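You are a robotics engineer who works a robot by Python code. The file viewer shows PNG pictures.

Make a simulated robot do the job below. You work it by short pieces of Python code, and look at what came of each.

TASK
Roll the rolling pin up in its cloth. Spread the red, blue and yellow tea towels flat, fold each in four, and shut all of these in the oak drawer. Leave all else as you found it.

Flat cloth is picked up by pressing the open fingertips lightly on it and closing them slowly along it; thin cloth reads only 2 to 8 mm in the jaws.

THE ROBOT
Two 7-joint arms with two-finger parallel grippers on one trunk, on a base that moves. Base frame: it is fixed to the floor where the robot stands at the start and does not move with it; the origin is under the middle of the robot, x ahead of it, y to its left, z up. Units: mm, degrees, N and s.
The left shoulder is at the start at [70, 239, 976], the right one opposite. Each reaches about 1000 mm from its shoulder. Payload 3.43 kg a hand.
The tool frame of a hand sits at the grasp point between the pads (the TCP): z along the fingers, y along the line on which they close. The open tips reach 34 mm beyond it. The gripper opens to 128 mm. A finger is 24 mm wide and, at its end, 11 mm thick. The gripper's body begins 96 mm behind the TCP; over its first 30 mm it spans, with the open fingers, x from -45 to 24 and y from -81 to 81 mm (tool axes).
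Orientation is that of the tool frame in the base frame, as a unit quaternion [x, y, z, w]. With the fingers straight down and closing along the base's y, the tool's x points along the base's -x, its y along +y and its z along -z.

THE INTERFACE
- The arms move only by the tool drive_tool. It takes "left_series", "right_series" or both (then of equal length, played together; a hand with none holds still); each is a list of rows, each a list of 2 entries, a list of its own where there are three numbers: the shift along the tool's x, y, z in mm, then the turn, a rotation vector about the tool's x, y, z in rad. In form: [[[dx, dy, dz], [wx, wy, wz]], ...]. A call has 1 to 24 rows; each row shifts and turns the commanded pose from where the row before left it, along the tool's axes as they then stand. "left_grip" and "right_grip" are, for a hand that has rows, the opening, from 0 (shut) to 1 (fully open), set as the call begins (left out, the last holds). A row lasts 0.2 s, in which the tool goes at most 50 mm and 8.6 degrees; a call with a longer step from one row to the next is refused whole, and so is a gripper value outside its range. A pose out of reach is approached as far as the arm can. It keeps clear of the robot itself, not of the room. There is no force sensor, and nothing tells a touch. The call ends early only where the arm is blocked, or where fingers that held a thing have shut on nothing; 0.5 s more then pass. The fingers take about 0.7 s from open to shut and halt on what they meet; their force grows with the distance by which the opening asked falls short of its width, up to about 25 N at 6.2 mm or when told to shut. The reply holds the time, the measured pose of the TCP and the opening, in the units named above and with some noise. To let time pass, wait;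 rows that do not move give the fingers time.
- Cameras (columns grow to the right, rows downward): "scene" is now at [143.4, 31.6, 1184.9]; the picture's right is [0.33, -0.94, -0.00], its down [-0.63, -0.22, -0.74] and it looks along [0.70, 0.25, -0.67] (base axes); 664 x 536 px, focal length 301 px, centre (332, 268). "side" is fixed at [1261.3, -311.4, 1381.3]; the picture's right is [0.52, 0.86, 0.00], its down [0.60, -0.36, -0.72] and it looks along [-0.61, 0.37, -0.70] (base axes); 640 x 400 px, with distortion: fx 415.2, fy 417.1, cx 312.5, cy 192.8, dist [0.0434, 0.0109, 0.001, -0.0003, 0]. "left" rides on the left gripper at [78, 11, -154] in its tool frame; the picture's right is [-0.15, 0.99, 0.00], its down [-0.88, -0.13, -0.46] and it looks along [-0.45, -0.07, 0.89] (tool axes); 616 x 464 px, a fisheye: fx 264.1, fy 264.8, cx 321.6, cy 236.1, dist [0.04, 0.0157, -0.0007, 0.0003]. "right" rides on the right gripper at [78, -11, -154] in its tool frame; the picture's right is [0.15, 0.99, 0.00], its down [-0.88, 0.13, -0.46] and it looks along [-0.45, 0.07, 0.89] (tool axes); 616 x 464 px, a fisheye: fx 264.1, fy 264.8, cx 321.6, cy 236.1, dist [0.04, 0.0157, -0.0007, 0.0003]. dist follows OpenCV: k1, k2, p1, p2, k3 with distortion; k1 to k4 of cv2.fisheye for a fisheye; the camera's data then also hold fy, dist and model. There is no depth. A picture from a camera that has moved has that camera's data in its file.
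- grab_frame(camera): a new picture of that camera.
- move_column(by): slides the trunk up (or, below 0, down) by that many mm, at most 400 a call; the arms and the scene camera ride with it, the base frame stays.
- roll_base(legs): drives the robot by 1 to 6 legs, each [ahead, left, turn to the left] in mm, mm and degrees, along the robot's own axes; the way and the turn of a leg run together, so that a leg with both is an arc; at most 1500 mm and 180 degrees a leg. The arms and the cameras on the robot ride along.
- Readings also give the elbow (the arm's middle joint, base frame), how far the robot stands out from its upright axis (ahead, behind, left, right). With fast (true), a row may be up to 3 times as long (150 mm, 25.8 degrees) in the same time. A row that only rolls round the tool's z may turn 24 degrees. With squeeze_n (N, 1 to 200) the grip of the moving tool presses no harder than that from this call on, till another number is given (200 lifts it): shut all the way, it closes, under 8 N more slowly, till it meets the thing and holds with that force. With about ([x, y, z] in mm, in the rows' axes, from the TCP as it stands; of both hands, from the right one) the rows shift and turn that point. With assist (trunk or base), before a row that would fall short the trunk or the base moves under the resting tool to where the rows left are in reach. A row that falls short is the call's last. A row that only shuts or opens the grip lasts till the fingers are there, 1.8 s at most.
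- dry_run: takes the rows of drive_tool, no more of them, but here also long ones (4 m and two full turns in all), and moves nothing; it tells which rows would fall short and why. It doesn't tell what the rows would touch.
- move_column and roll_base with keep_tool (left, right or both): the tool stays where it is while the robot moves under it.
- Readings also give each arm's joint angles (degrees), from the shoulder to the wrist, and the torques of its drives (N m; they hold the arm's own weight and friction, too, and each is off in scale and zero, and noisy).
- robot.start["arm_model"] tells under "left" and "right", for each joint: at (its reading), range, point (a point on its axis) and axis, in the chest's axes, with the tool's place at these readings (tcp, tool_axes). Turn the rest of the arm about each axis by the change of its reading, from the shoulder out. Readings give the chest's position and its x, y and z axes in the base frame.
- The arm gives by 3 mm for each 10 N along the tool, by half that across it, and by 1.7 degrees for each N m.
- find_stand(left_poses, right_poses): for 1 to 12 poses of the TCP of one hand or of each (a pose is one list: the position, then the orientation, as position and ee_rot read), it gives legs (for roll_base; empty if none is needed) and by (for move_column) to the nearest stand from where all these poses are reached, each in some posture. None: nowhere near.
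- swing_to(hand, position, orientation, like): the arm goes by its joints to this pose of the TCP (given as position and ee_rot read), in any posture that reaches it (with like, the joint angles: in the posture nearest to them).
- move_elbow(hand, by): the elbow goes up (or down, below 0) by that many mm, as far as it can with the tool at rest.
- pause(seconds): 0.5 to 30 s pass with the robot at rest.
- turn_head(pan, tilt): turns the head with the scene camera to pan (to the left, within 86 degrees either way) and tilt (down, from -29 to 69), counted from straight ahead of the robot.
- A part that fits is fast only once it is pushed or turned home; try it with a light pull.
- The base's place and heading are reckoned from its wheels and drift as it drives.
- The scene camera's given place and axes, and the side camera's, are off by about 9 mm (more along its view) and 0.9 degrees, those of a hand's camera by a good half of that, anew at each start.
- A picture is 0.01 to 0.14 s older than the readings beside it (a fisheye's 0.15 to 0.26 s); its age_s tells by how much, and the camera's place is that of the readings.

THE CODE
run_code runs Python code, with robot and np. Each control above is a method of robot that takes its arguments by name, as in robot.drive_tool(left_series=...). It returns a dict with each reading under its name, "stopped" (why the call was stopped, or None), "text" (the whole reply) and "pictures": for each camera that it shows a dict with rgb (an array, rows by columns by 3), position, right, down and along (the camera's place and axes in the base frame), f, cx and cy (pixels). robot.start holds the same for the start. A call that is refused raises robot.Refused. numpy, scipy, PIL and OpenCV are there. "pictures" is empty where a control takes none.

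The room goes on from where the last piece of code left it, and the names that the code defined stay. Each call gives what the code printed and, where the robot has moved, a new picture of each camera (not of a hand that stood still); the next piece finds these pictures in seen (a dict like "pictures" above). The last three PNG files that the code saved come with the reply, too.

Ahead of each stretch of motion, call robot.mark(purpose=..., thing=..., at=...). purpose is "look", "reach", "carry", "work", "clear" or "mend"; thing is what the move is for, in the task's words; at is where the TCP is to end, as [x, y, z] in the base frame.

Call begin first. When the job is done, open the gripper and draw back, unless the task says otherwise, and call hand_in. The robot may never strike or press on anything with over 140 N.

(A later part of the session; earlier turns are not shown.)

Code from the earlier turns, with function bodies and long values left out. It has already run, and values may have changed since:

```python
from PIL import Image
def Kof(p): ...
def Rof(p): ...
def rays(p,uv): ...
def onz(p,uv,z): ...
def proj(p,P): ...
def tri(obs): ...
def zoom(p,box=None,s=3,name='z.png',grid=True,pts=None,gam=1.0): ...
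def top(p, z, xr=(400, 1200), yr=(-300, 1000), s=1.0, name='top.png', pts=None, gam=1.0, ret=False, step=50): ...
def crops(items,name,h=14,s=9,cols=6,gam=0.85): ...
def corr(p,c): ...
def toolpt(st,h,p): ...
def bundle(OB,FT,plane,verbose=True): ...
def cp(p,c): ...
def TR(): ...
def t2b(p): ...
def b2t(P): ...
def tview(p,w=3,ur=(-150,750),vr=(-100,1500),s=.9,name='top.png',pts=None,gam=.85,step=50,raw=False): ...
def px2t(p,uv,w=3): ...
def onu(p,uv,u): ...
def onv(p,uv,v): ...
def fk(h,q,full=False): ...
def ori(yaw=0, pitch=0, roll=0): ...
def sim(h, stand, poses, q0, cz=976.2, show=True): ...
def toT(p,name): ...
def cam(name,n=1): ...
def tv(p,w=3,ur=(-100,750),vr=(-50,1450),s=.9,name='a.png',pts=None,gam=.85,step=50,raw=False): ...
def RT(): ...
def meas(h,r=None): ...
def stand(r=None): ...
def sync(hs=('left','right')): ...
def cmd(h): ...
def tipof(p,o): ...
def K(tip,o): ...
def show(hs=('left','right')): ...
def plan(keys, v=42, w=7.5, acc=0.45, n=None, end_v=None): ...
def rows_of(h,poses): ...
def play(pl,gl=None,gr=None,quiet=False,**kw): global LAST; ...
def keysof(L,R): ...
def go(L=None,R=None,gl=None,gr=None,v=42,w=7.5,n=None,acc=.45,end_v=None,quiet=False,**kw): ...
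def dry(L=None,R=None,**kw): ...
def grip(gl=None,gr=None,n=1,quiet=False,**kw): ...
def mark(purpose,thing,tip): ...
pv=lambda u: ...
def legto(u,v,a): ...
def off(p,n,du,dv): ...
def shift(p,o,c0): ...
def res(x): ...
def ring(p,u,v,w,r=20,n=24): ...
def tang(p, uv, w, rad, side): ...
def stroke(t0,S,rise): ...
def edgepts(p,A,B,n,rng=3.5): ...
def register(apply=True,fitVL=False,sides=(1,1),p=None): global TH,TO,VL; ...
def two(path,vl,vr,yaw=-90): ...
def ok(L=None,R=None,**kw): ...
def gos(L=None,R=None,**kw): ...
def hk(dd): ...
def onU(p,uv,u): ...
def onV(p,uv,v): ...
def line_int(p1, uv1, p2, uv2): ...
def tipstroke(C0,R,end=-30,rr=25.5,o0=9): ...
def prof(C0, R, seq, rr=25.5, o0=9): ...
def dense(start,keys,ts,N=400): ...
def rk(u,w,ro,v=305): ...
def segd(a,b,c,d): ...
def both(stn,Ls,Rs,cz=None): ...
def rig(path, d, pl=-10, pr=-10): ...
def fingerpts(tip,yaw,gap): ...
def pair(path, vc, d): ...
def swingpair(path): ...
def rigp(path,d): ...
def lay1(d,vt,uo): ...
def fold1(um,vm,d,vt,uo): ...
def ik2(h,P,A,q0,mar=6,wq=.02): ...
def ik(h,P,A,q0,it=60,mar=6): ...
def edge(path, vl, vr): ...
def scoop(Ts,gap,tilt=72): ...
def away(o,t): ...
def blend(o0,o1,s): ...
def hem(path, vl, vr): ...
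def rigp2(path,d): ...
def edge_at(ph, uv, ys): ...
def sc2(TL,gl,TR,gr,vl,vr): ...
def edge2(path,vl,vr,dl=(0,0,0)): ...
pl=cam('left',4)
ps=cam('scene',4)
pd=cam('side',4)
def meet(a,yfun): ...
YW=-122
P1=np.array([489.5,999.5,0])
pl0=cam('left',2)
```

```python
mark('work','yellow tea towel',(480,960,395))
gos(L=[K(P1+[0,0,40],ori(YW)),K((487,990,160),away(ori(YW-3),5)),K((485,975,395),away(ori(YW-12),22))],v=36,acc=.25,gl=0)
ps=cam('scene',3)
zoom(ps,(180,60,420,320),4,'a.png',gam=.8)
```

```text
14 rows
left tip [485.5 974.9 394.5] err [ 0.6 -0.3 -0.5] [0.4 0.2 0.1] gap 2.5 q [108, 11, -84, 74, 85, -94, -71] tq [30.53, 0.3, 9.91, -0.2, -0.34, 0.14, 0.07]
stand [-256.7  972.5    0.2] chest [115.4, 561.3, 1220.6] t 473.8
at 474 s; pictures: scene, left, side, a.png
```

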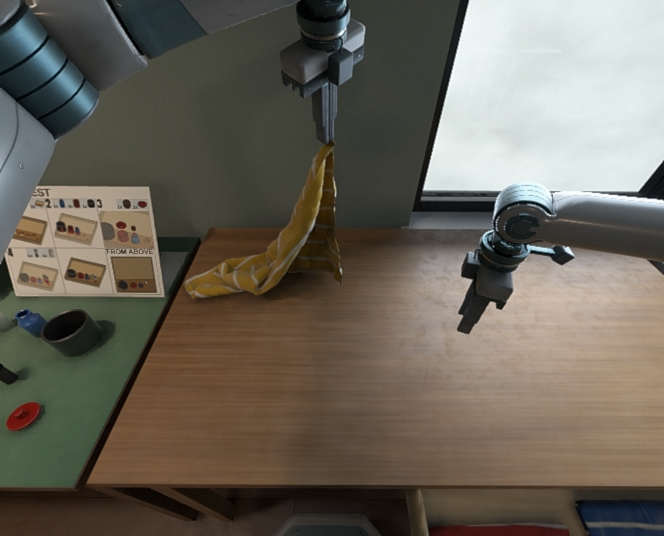

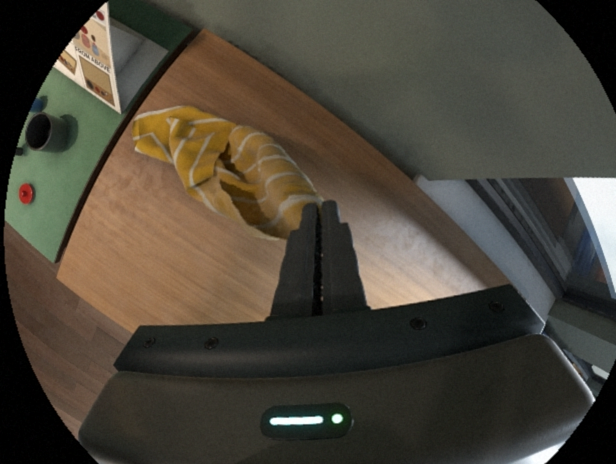

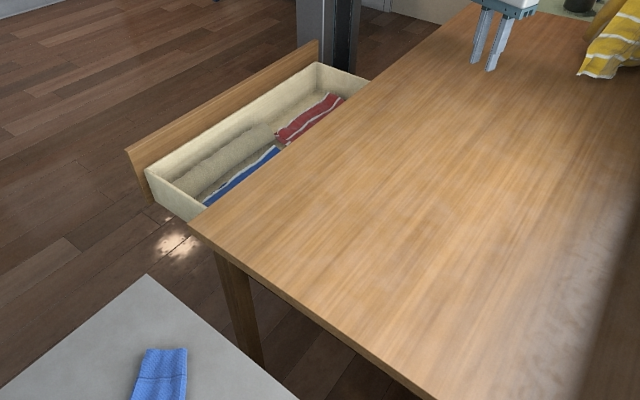

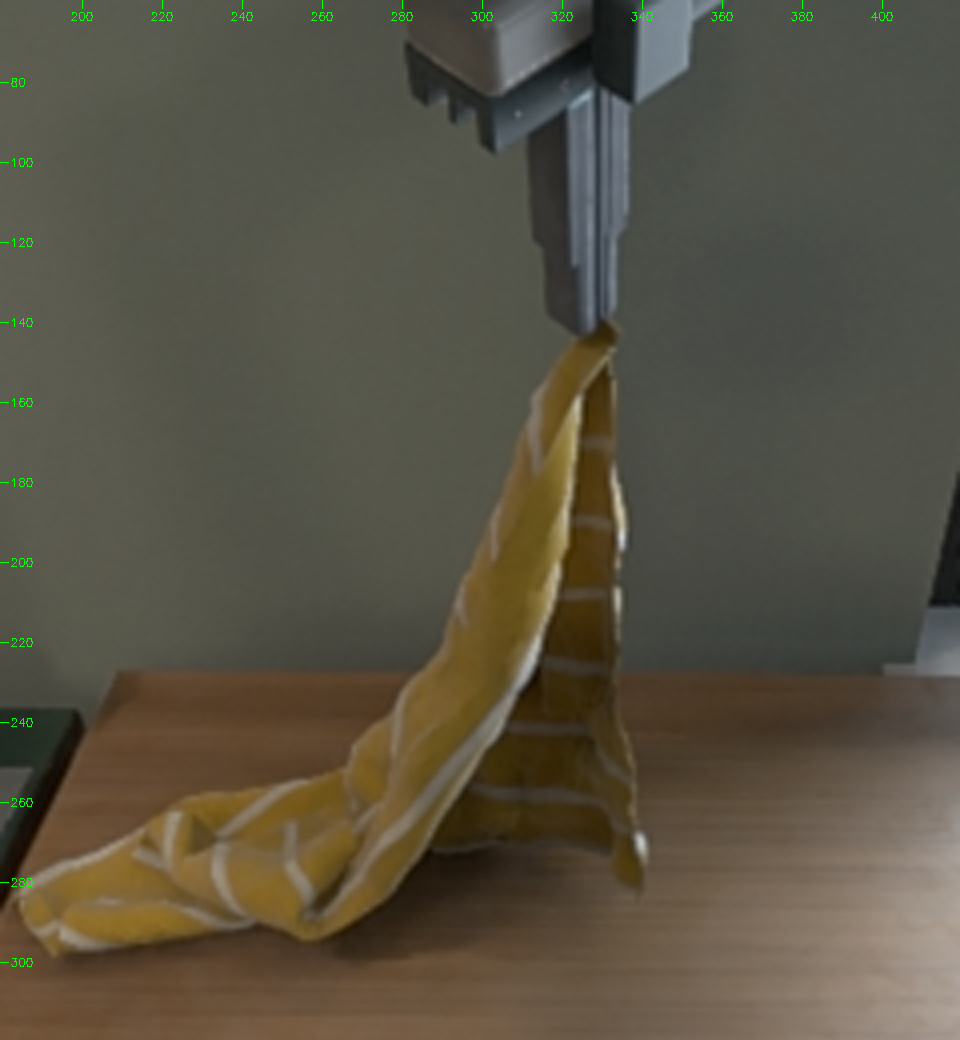

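```python
mark('work','yellow tea towel',(410,745,712))
LAST=robot.move_column(by=145); sync()
l1=legto(-350,930,0); s0=stand()
l2=[-425+350,720-930,0]
LAST=robot.roll_base(legs=[l1,l2]); sync(); show()
register(sides=(1,1)); print(stand())
ps=cam('scene',3)
zoom(ps,(180,60,460,400),3,'a.png',gam=.8)
```

```text
left tip [314.7 722.4 538.7] err [0. 0. 0.] [0. 0. 0.] gap 2.5 q [108, 11, -84, 74, 85, -94, -71] tq [30.05, -1.01, 9.65, 0.15, -0.32, 0.09, 0.09]
right tip [ 88.  434.5 253. ] err [0. 0. 0.] [0. 0. 0.] gap 33.6 q [91, 55, -98, 120, 87, -83, -5] tq [21.53, 1.08, 10.31, 0.17, -0.19, 0.3, -0.02]
stand [-428.   719.8   -0.3] chest [51.2, 265.3, 1364.8] t 479.5
reg du,dv,dth,dVL [1.42, -0.25, 0.06, 0.0] n 59 25 25 inl 59 23 25
[-426.5  719.    -0.2]
at 480 s; pictures: scene, right, left, side, a.png
```

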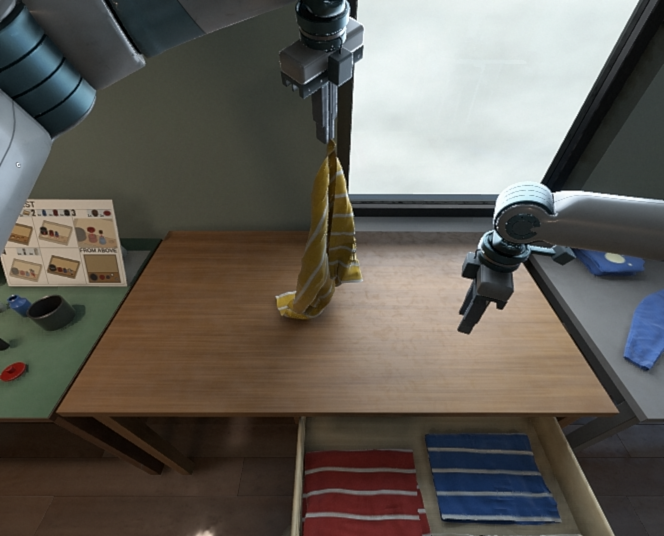

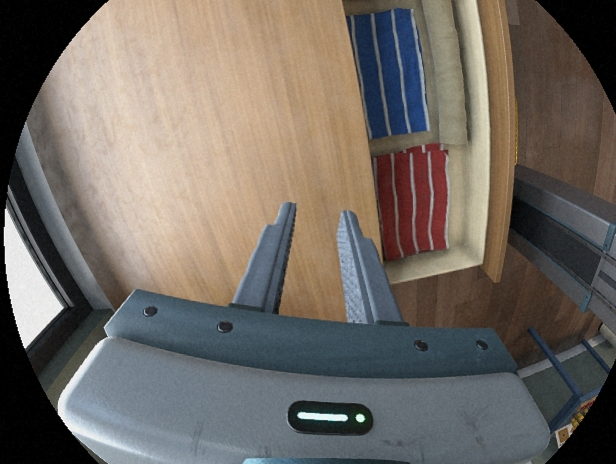

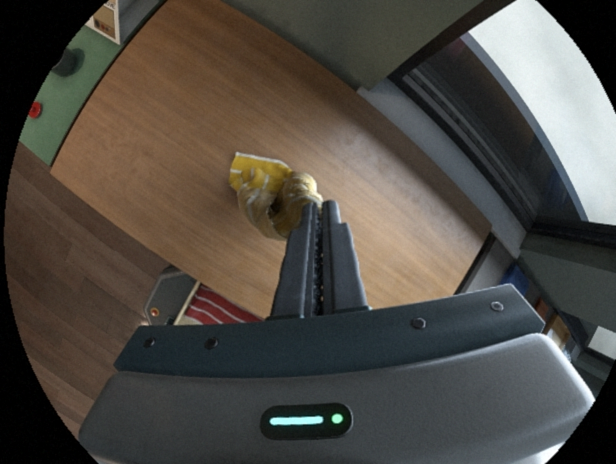

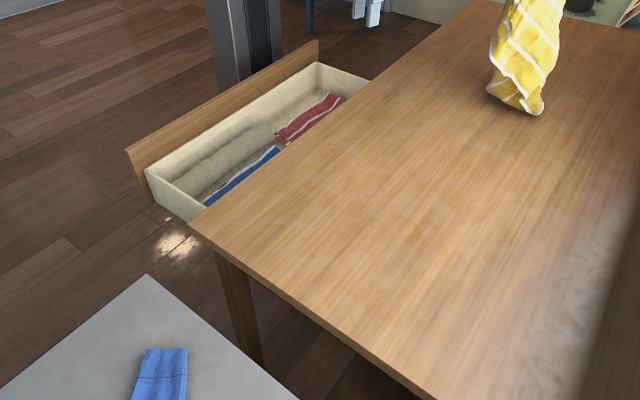

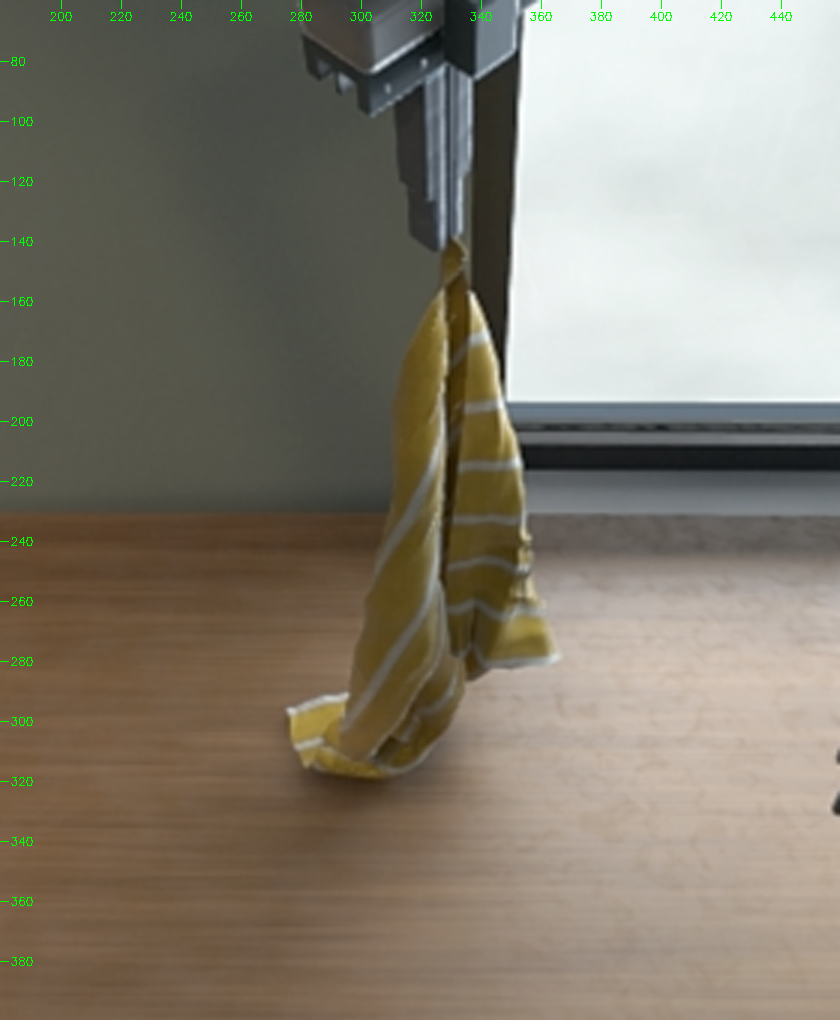

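```python
ps=cam('scene',4); pd=cam('side',4); pl=cam('left',4)
zoom(pd,(460,0,600,125),7,'a.png')
zoom(pl,(220,130,380,270),6,'b.png',gam=.8)
for w in (150,170,190,210):
    X=onz(ps,[(365.5,278.7)],w); print(X.round(0),proj(pd,X).round(0),proj(pl,X).round(0), np.linalg.norm(X[0]-tipof(*cmd('left'))).round())
```

```text
[[307. 610. 150.]] [[495.  68.]] [[320. 234.]] 405.0
[[288. 613. 170.]] [[489.  55.]] [[316. 242.]] 386.0
[[269. 616. 190.]] [[484.  43.]] [[312. 250.]] 367.0
[[251. 619. 210.]] [[478.  30.]] [[307. 258.]] 351.0
at 482 s; pictures: a.png, b.png
```

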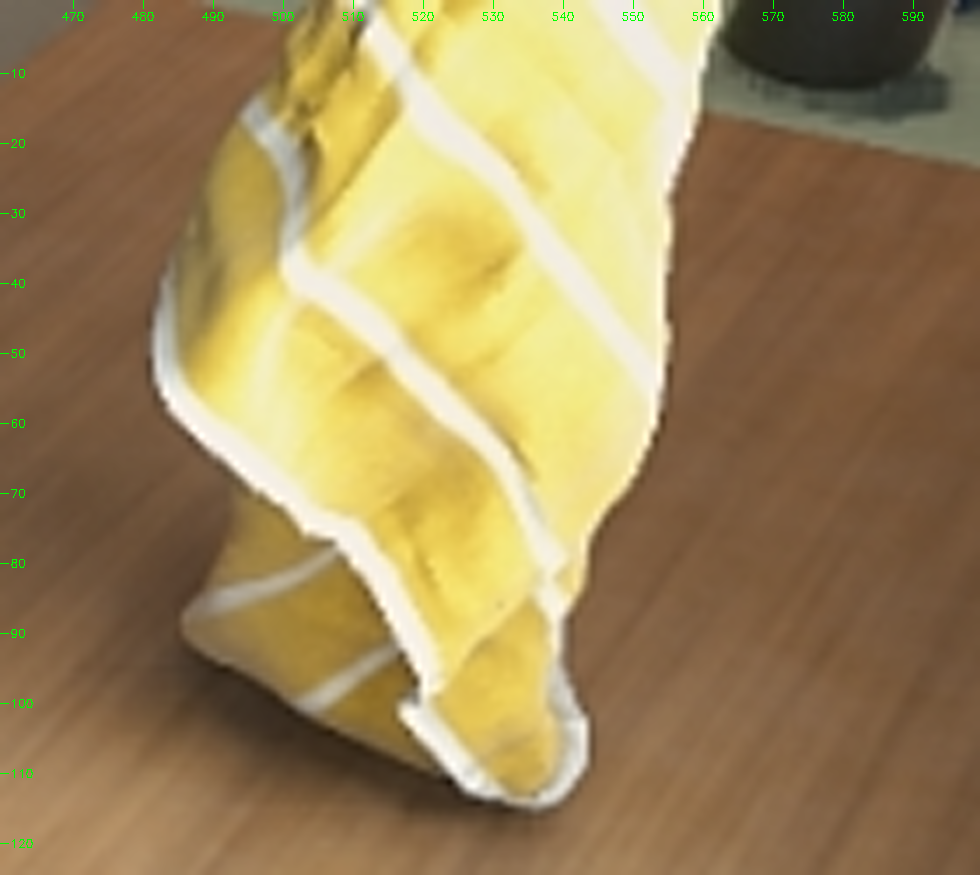

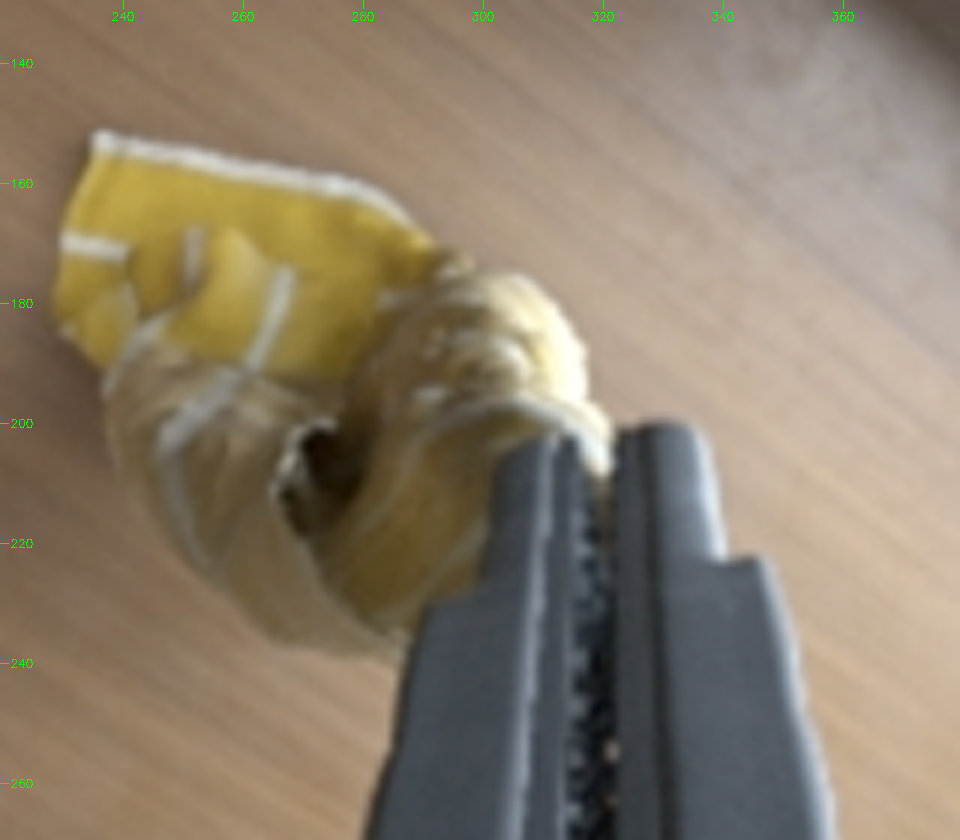

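```python
Ls=[K((360,733,625),away(ori(-155),30)),K((410,745,712),away(ori(-175),38))]
Rs=[K((140,520,320),ori(45,40)),K((190,630,385),ori(22,78))]
both(stand(),Ls,Rs)
print(ok(Ls,Rs,v=36))
print(ori(22,78).as_matrix().round(2))
both(stand(),Ls+[Ls[1],K((400,820,680),away(ori(-190),38)),K((400,880,645),away(ori(-205),38))],Rs+[K((330,690,375),ori(22,78)),K((370,600,520),blend(ori(22,78),ori(90,0,-40),.5)),K((400,543,645),ori(90,0,-40))])
```

```text
L [ 114.    9.  -85.   63.   83.  -91. -101.] 0 R [ 81.  65. -86. 131.  67. -52.  27.] 0 dist 440
L [ 119.    3.  -85.   46.   81.  -87. -132.] 0 R [ 51.  44. -71. 138.  -7. -68.  70.] 13 dist 432
True
[[-0.2 -0.4  0.9]
 [-0.1  0.9  0.4]
 [-1.  -0.  -0.2]]
L [ 114.    9.  -85.   63.   83.  -91. -101.] 0 R [ 81.  65. -86. 131.  67. -52.  27.] 0 dist 440
L [ 119.    3.  -85.   46.   81.  -87. -132.] 0 R [ 51.  44. -71. 138.  -7. -68.  70.] 13 dist 432
L [ 119.    3.  -85.   46.   81.  -87. -132.] 0 R [ 58.  32. -71. 114.  -2. -58.  68.] 0 dist 374
L [ 117.   16.  -86.   63.   80.  -86. -143.] 0 R [ 87.  37. -70. 103.  54. -68.   8.] 0 dist 287
L [ 115.   24.  -88.   71.   80.  -83. -158.] 0 R [107.  25. -74.  74.  69. -90. -44.] 0 dist 337
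at 482 s; pictures: scene, side
```

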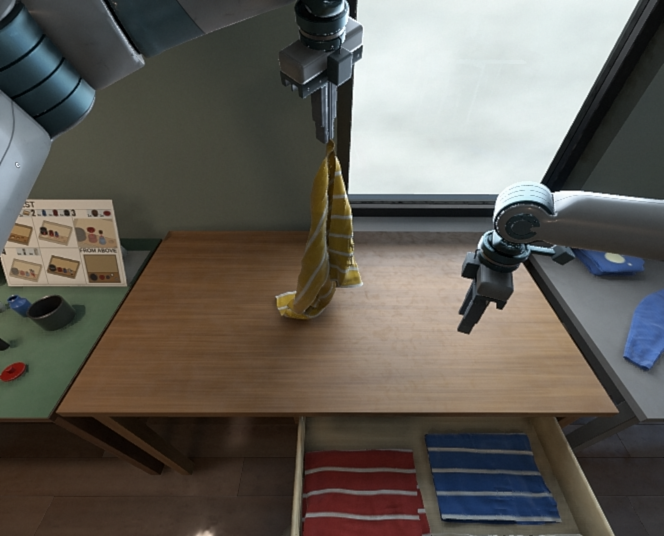

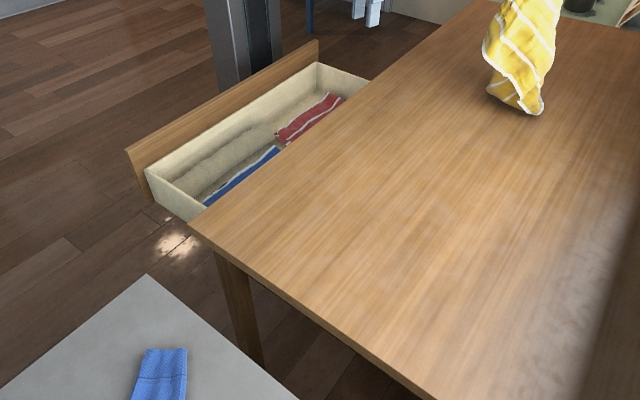

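```python
Rs=[K((150,500,310),ori(50,35)),K((215,580,365),ori(32,68))]
both(stand(),Ls,Rs)
mark('reach','yellow tea towel',(320,690,375))
gos(L=Ls,R=Rs,v=30,w=6.5,gr=34,acc=.3)
LAST=robot.pause(seconds=2.0); sync()
ps=cam('scene',2); pd=cam('side',2); pl=cam('left',2); pr=cam('right',2)
zoom(ps,(270,60,440,330),4,'a.png',gam=.8)
zoom(pl,(220,120,400,280),5,'b.png',gam=.8)
zoom(pr,(150,0,500,330),3,'c.png',gam=.8)
```

```text
L [ 114.    9.  -85.   63.   83.  -91. -101.] 0 R [ 84.  64. -89. 125.  78. -53.  13.] 0 dist 445
L [ 119.    3.  -85.   46.   81.  -87. -132.] 0 R [ 53.  55. -64. 133.  22. -50.  54.] 0 dist 451
15 rows
left tip [408.4 744.1 712.4] err [-1.6 -1.   0.3] [ 0.1 -0.1  0.2] gap 2.0 q [119, 4, -84, 49, 80, -88, -130] tq [30.62, 1.52, 7.03, -0.5, -0.57, 0.53, 0.11]
right tip [214.1 578.6 364.7] err [-0.9 -1.5 -0.3] [ 0.3  0.1 -0. ] gap 33.6 q [62, 58, -75, 134, 18, -48, 63] tq [18.86, 6.82, 9.75, 2.36, -0.86, 0.86, -0.04]
stand [-426.6  719.    -0.2] chest [50.9, 264.0, 1364.8] t 486.0
at 488 s; pictures: scene, right, left, side, a.png, b.png, c.png
```

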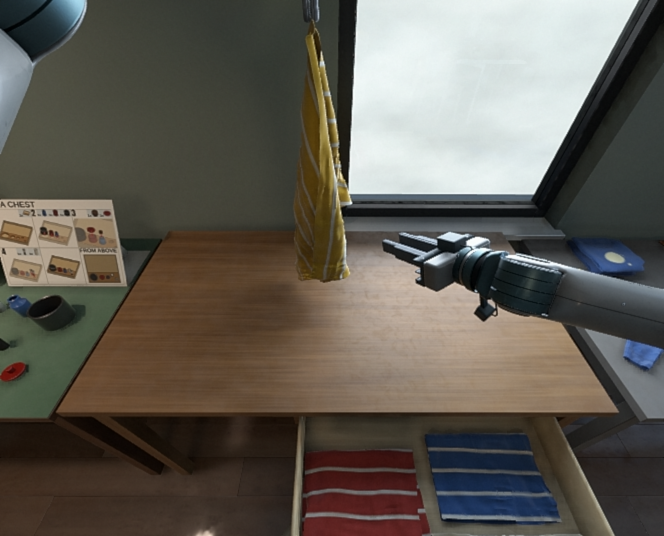

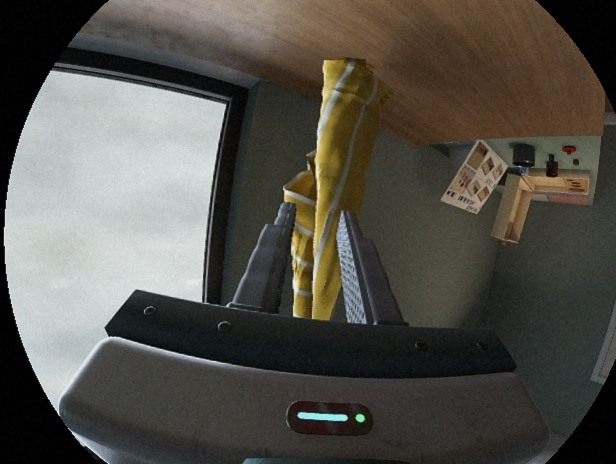

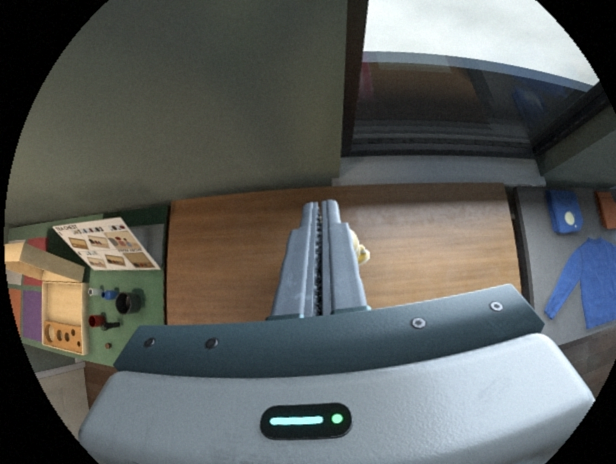

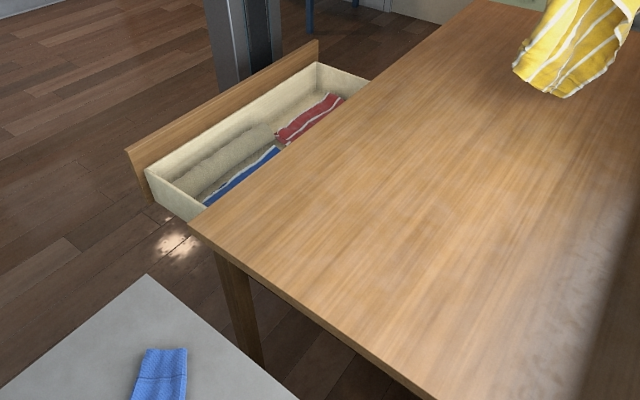

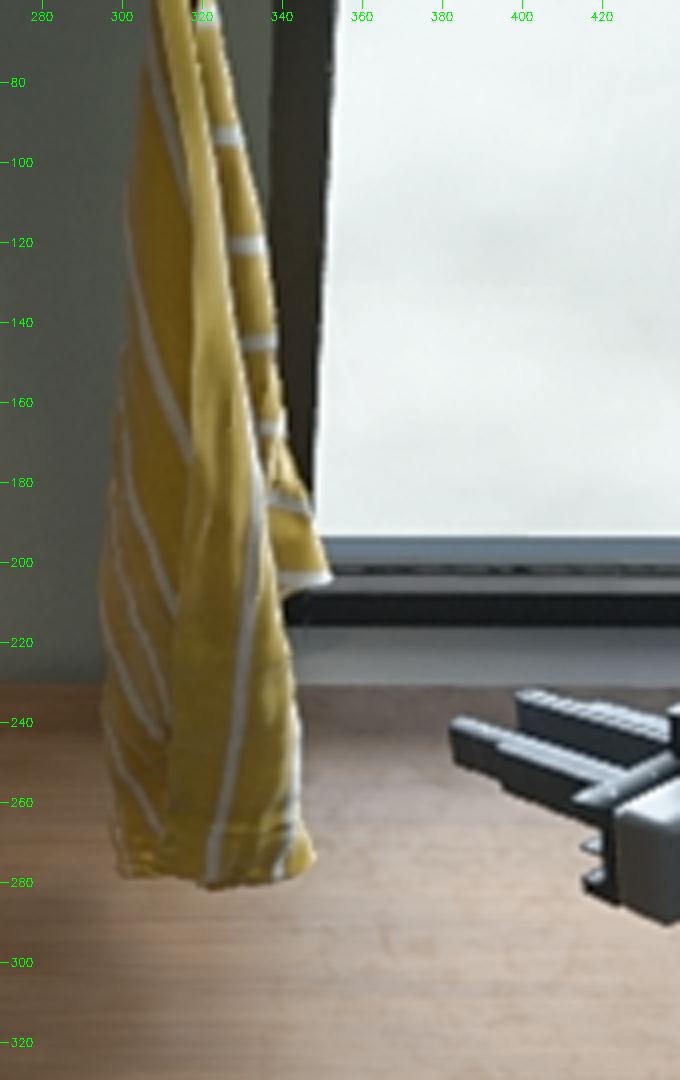

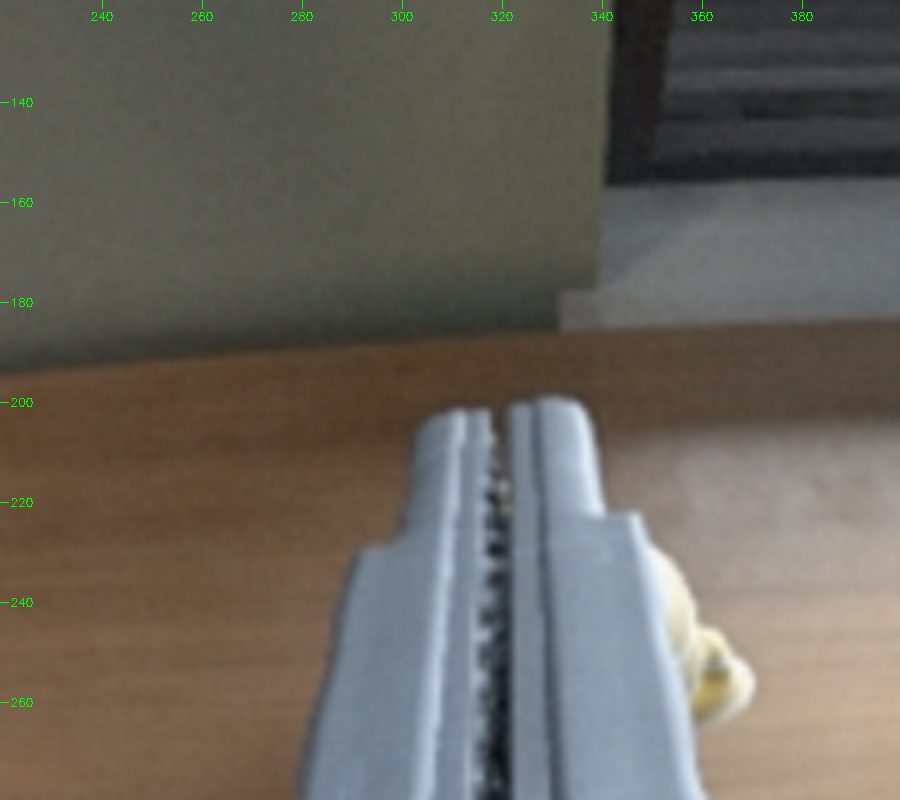

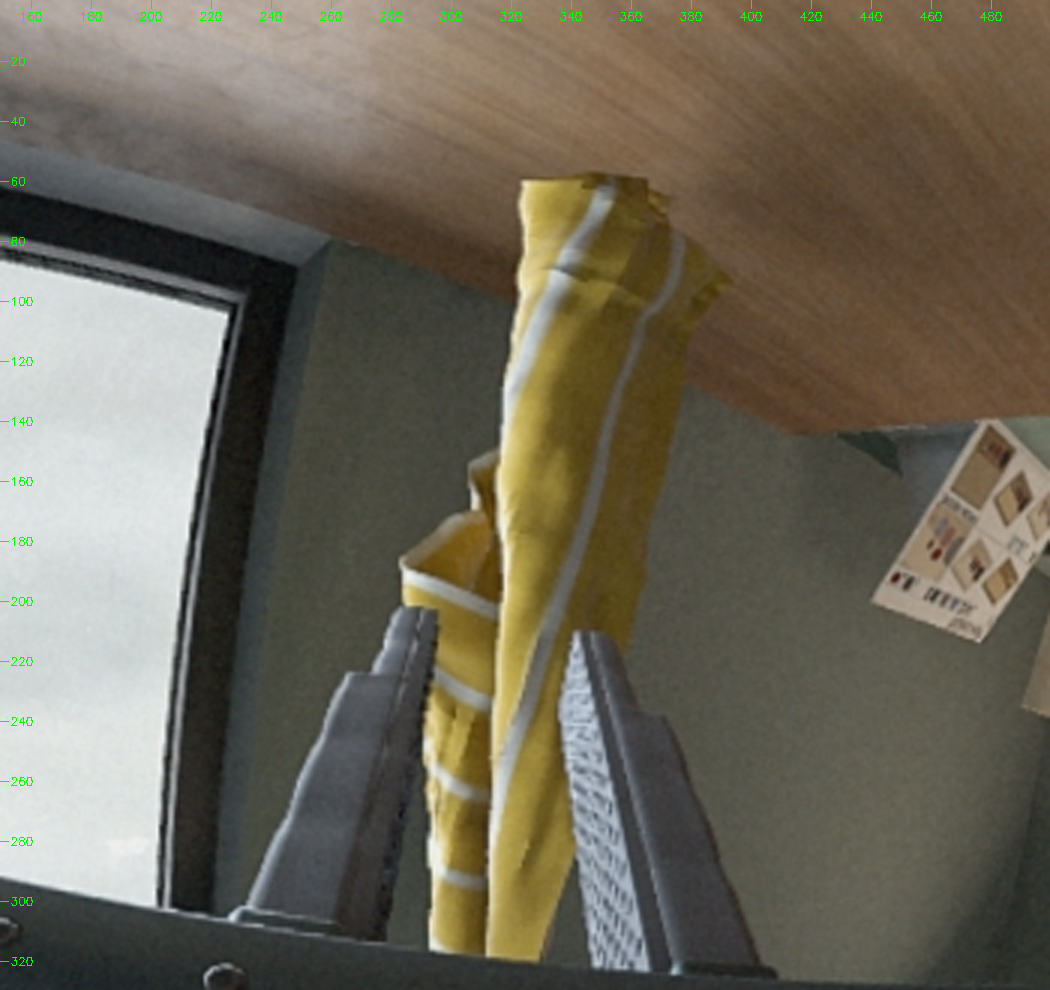

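```python
ps=cam('scene',3); pd=cam('side',3); pl=cam('left',3); pr=cam('right',3)
zoom(pd,(490,0,640,110),7,'a.png')
zoom(ps,(285,0,375,300),4,'t1.png',gam=.75)
zoom(pr,(265,40,415,330),4,'t2.png',gam=.75)
A=np.array(Image.open('t1.png')); B=np.array(Image.open('t2.png'))[::-1,::-1]
h=min(len(A),len(B)); Image.fromarray(np.hstack([A[:h],B[:h]])).save('b.png')
zoom(ps,(295,0,335,70),14,'c.png',gam=.75)
Image.open('a.png').save('a.png')
print(tri([(ps,(352.5,204)),(pr,(284,188))]), tri([(ps,(349,274)),(pr,(324,60))]))
```

```text
(array([416.1, 649.9, 325. ]), array([0.6, 0.6])) (array([355.6, 652.4, 123.1]), array([3.4, 3.4]))
at 492 s; pictures: b.png, c.png, a.png
```

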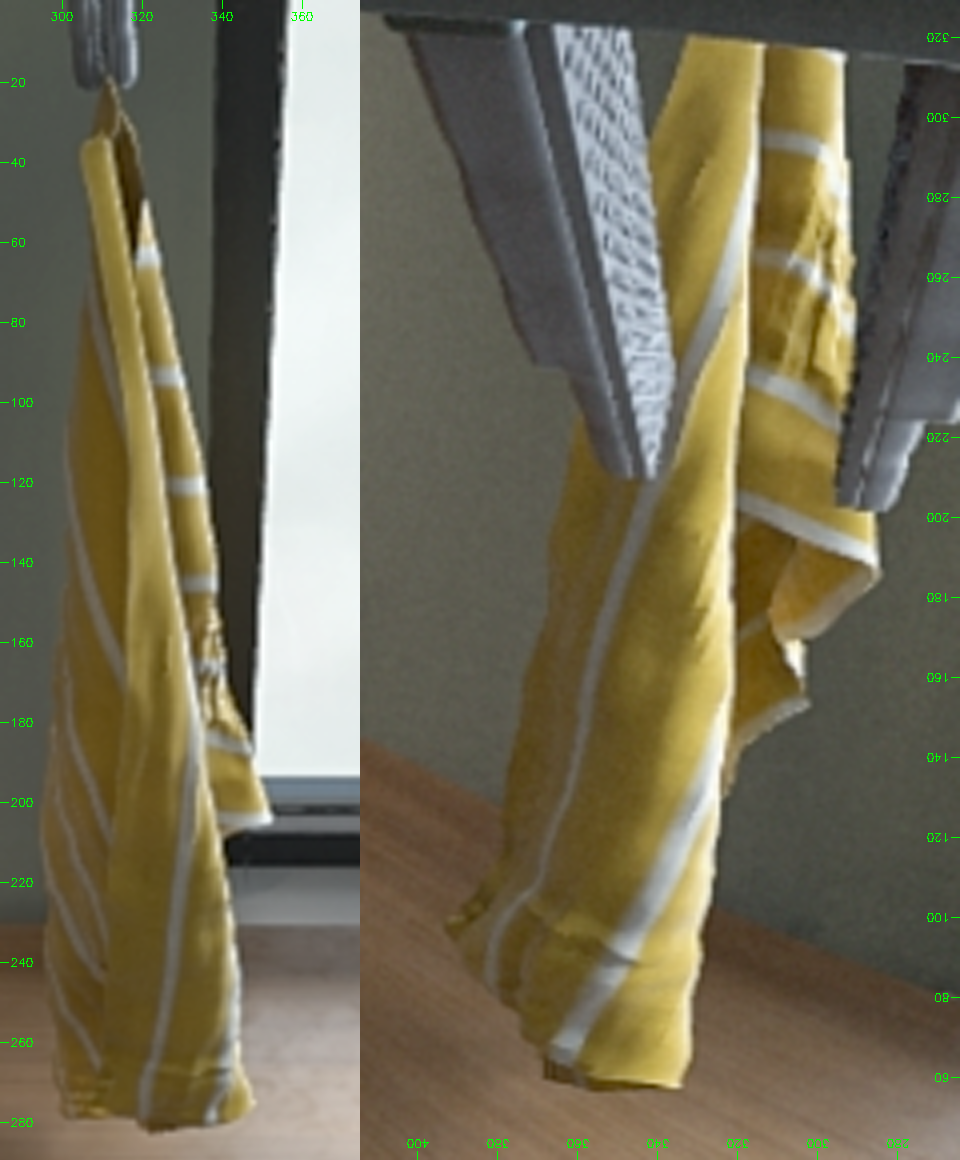

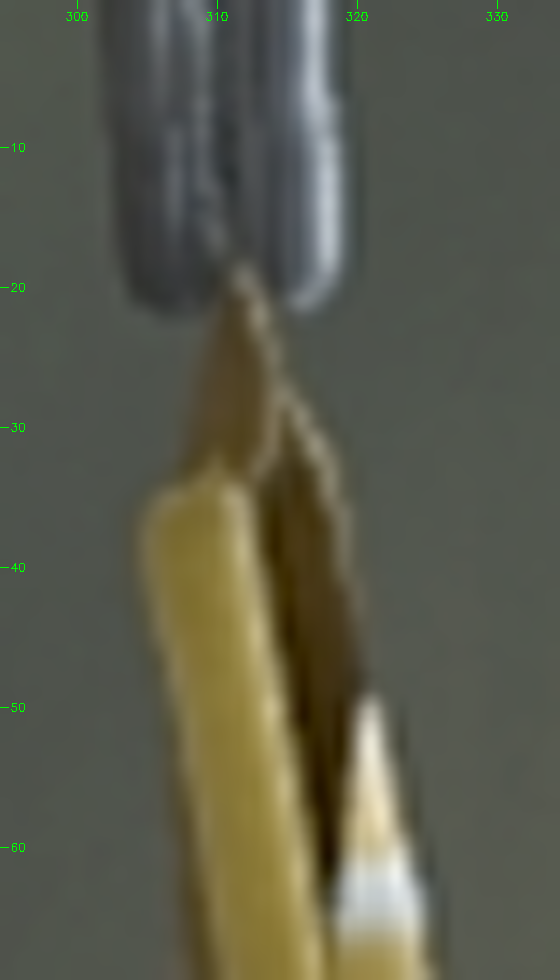

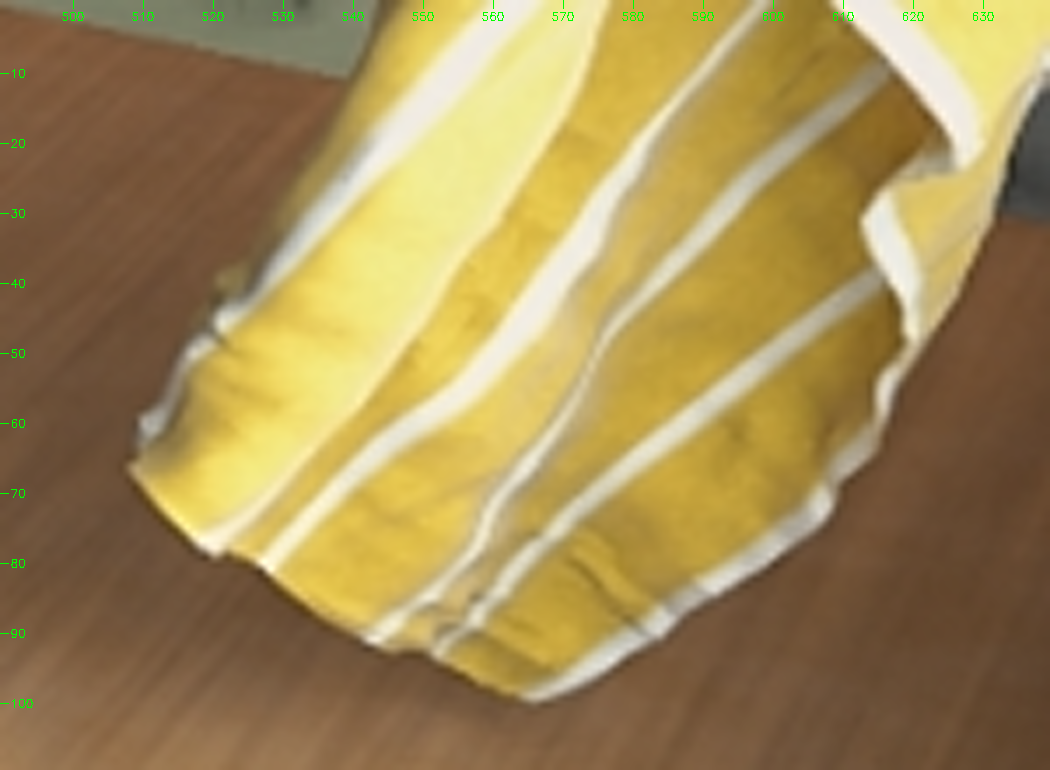

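```python
zoom(pr,(270,140,340,250),10,'a.png',gam=.75)
zoom(ps,(325,165,365,220),18,'b.png',gam=.75)
zoom(pl,(340,220,380,275),16,'c.png',gam=.9)
def along(pa,a,pb,line):
    # point on ray a of picture pa that falls on the line (2 px points) of picture pb
    d=rays(pa,[a])[0]; o=np.array(pa['position'],float); P=o+np.arange(80,1400,.5)[:,None]*d; uv=proj(pb,P); l=np.array(line,float); n=np.array([-(l[1]-l[0])[1],(l[1]-l[0])[0]]); n/=np.linalg.norm(n)
    s=(uv-l[0])@n; t=(uv-l[0])@(l[1]-l[0])/np.sum((l[1]-l[0])**2); s=np.where((t>-1)&(t<3),s,1e9); i=np.argmin(abs(s)); return P[i].round(1),uv[i].round(1)
for a in ((295,194),(305,198.5),(318,204)):
    print(along(pr,a,ps,((352,204.3),(340,204))))
print(tri([(ps,(352.5,204.3)),(pr,(284.5,188)),(pl,(370,256))]))
```

```text
(array([402.2, 662.7, 332.8]), array([348.1, 204.2]))
(array([395.4, 677.7, 337.6]), array([342.5, 204.1]))
(array([387.7, 698.2, 343.1]), array([334.7, 203.8]))
(array([421.4, 652.1, 322.9]), array([3.2, 2.1, 2.2]))
at 492 s; pictures: a.png, b.png, c.png
```

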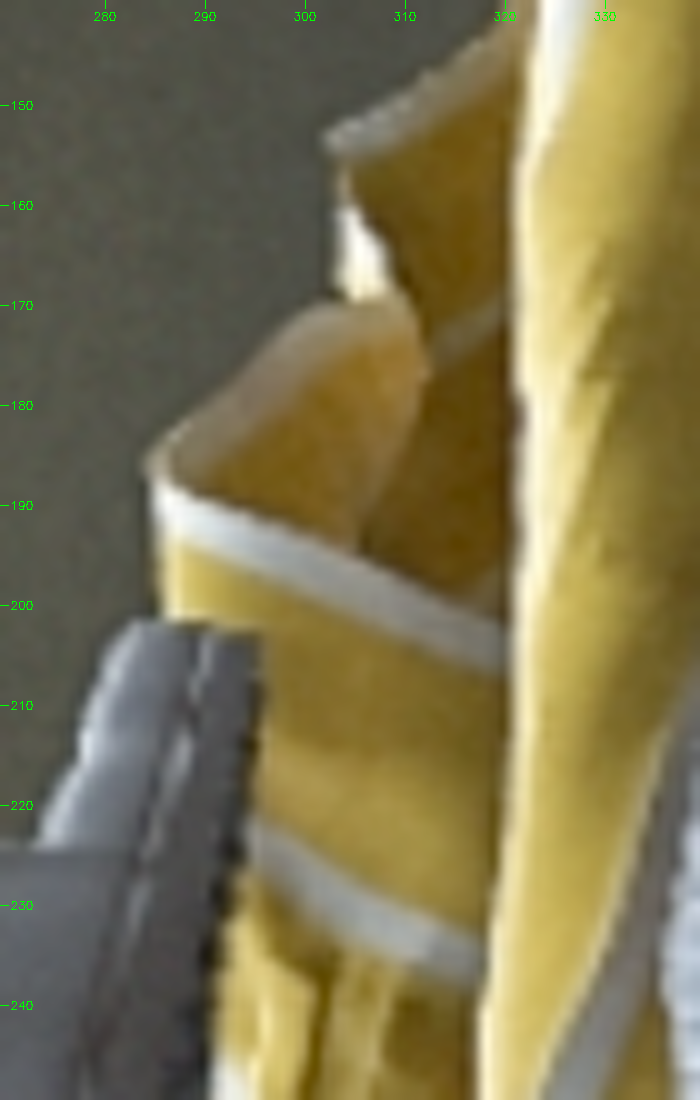

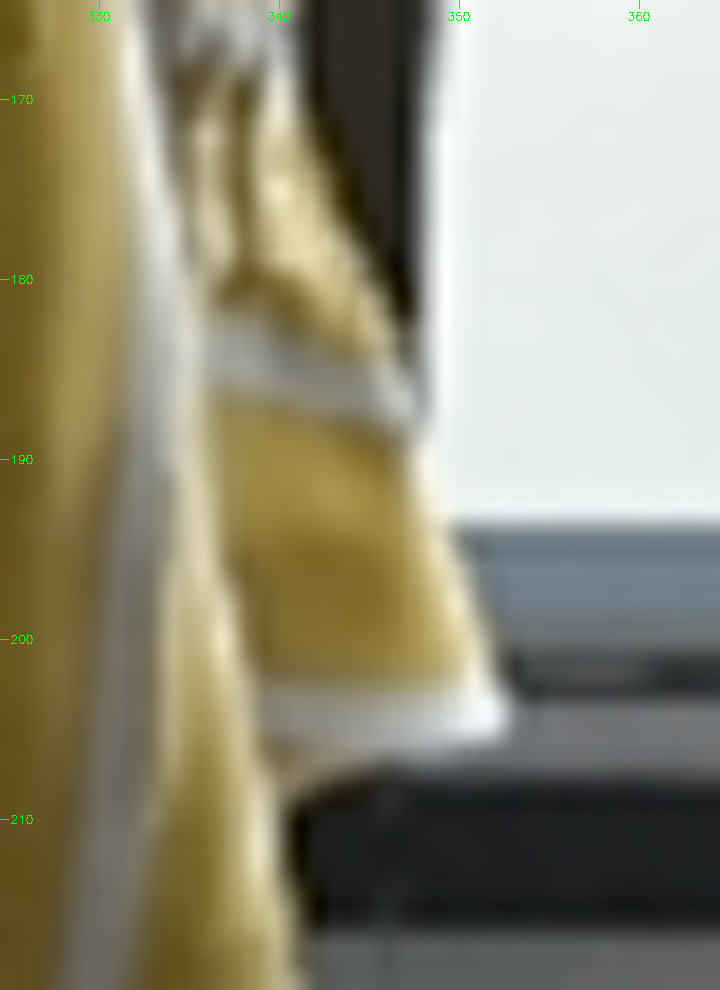

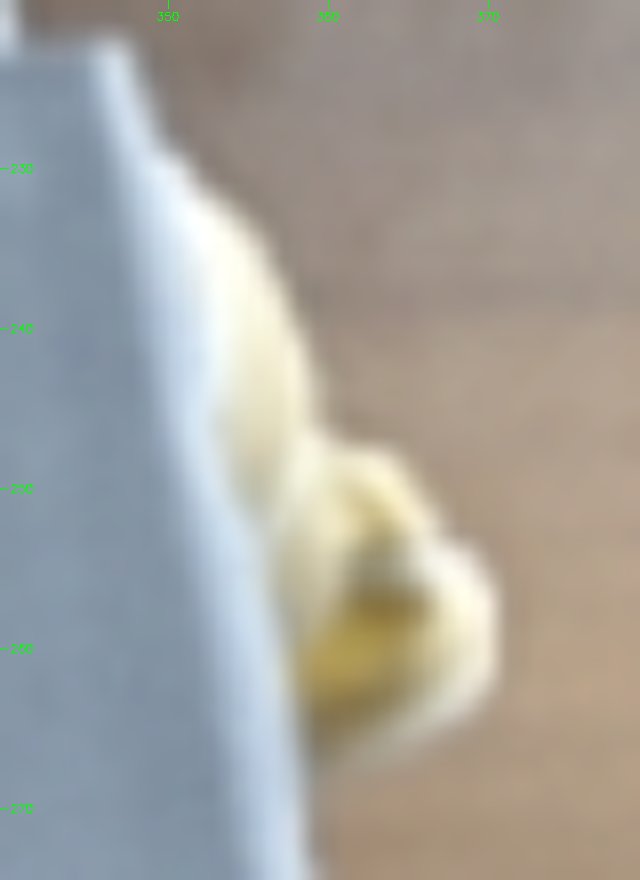

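```python
ps=cam('scene',5); pr=cam('right',5); pd=cam('side',4)
zoom(ps,(288,225,358,290),15,'a.png',gam=.7)
zoom(pr,(310,45,405,135),11,'b.png',gam=.7)
print(tri([(ps,(349,274)),(pd,(508.5,66.5))]))
print(tri([(pr,(324,60)),(pd,(508.5,66.5))]))
for a in ((310,278),(300,278),(322,281)):
    print(a,[ (w,onz(ps,[a],w)[0].round(0),proj(pr,onz(ps,[a],w))[0].round(0)) for w in (130,150,170)])
```

```text
(array([327.2, 653.7, 142.4]), array([4.1, 4.1]))
(array([327.8, 633.3, 148.5]), array([0.5, 0.5]))
(310, 278) [(130, array([328., 769., 130.]), array([390.,  87.])), (150, array([309., 767., 150.]), array([397.,  95.])), (170, array([290., 765., 170.]), array([405., 103.]))]
(300, 278) [(130, array([328., 798., 130.]), array([401.,  94.])), (150, array([309., 795., 150.]), array([408., 102.])), (170, array([290., 792., 170.]), array([415., 110.]))]
(322, 281) [(130, array([316., 733., 130.]), array([381.,  76.])), (150, array([298., 732., 150.]), array([389.,  84.])), (170, array([279., 732., 170.]), array([397.,  92.]))]
at 492 s; pictures: a.png, b.png
```

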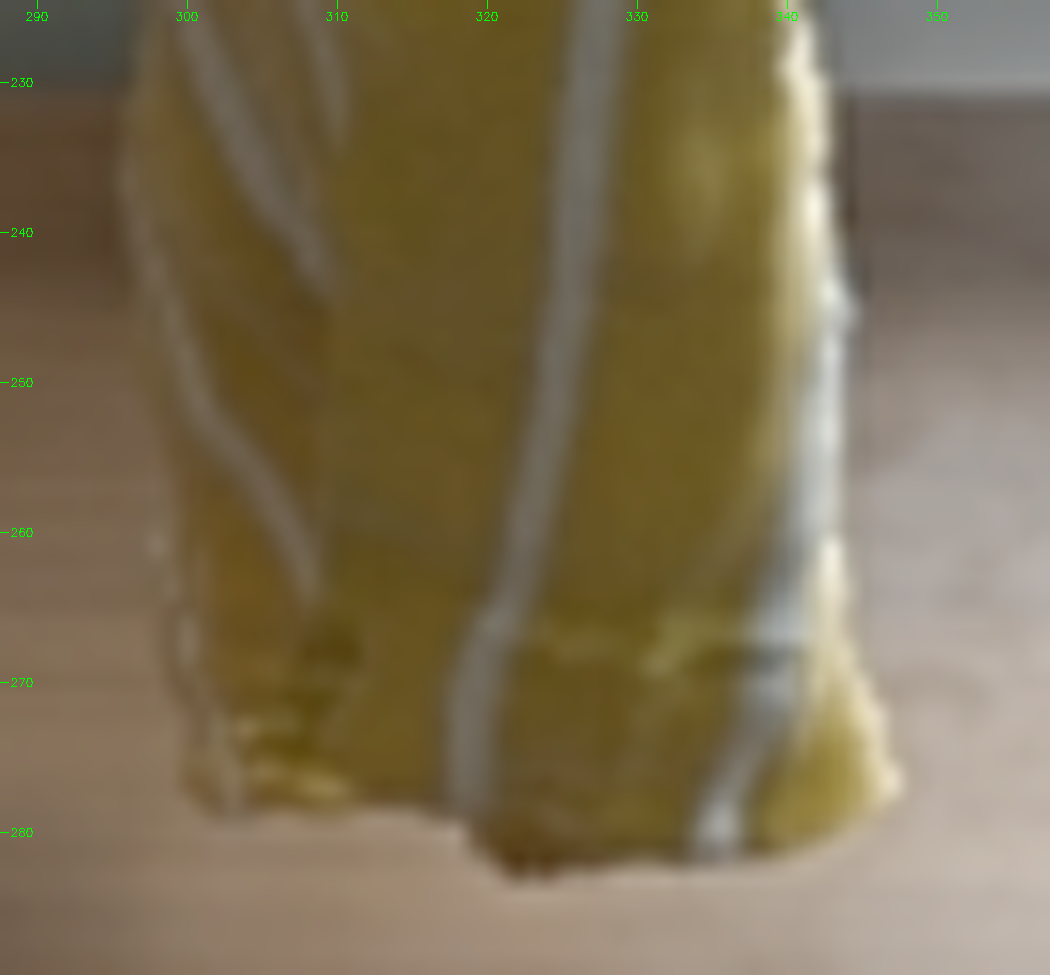

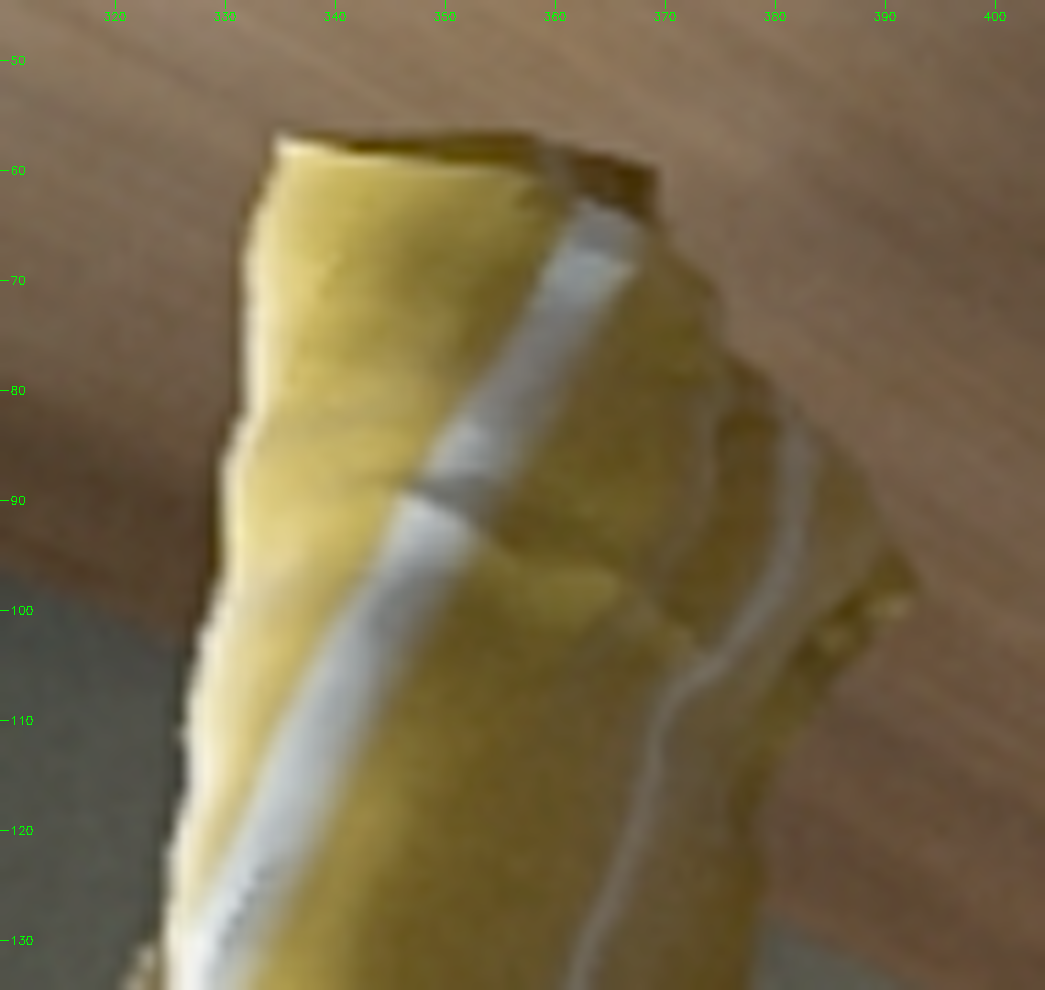

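```python
Ls=[K((410,750,712),away(ori(-133),38)),K((410,755,712),away(ori(-92),38)),K((410,760,712),away(ori(-50),38))]
Rs=[K((235,565,300),ori(32,71)),K((260,555,240),ori(32,74)),K((290,565,185),ori(32,76))]
both(stand(),Ls,Rs)
mark('reach','yellow tea towel',(440,665,165))
gos(L=Ls,R=Rs,v=25,w=6,gr=48,acc=.15)
LAST=robot.pause(seconds=2.0); sync()
ps=cam('scene',1); pr=cam('right',1); pd=cam('side',1); pl=cam('left',1)
zoom(ps,(270,100,440,330),4,'a.png',gam=.8)
zoom(pr,(180,60,480,330),3,'b.png',gam=.8)
zoom(pd,(490,0,640,110),6,'c.png')
```

```text
L [118.   4. -82.  47.  78. -88. -90.] 0 R [ 51.  57. -73. 125.   5. -37.  66.] 0 dist 507
L [117.   5. -80.  48.  76. -89. -50.] 0 R [ 41.  53. -67. 115.  -7. -27.  69.] 0 dist 558
L [116.   5. -78.  48.  74. -90.  -8.] 0 R [ 34.  46. -62. 103. -15. -18.  70.] 0 dist 599
27 rows
left tip [409.9 759.9 712.3] err [-0.1 -0.   0.2] [-0.2 -0.1  0. ] gap 2.0 q [116, 6, -78, 51, 74, -91, -6] tq [29.7, 0.71, 6.53, 0.6, -0.64, 0.67, 0.14]
right tip [290.8 564.7 185.8] err [ 0.7 -0.   1. ] [-0.5  0.  -0.4] gap 47.6 q [35, 46, -62, 104, -16, -20, 70] tq [18.94, 9.15, 9.29, 4.51, -0.59, 0.81, 0.02]
stand [-426.6  719.    -0.2] chest [50.7, 264.3, 1365.6] t 498.8
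at 501 s; pictures: scene, right, left, side, a.png, b.png, c.png
```

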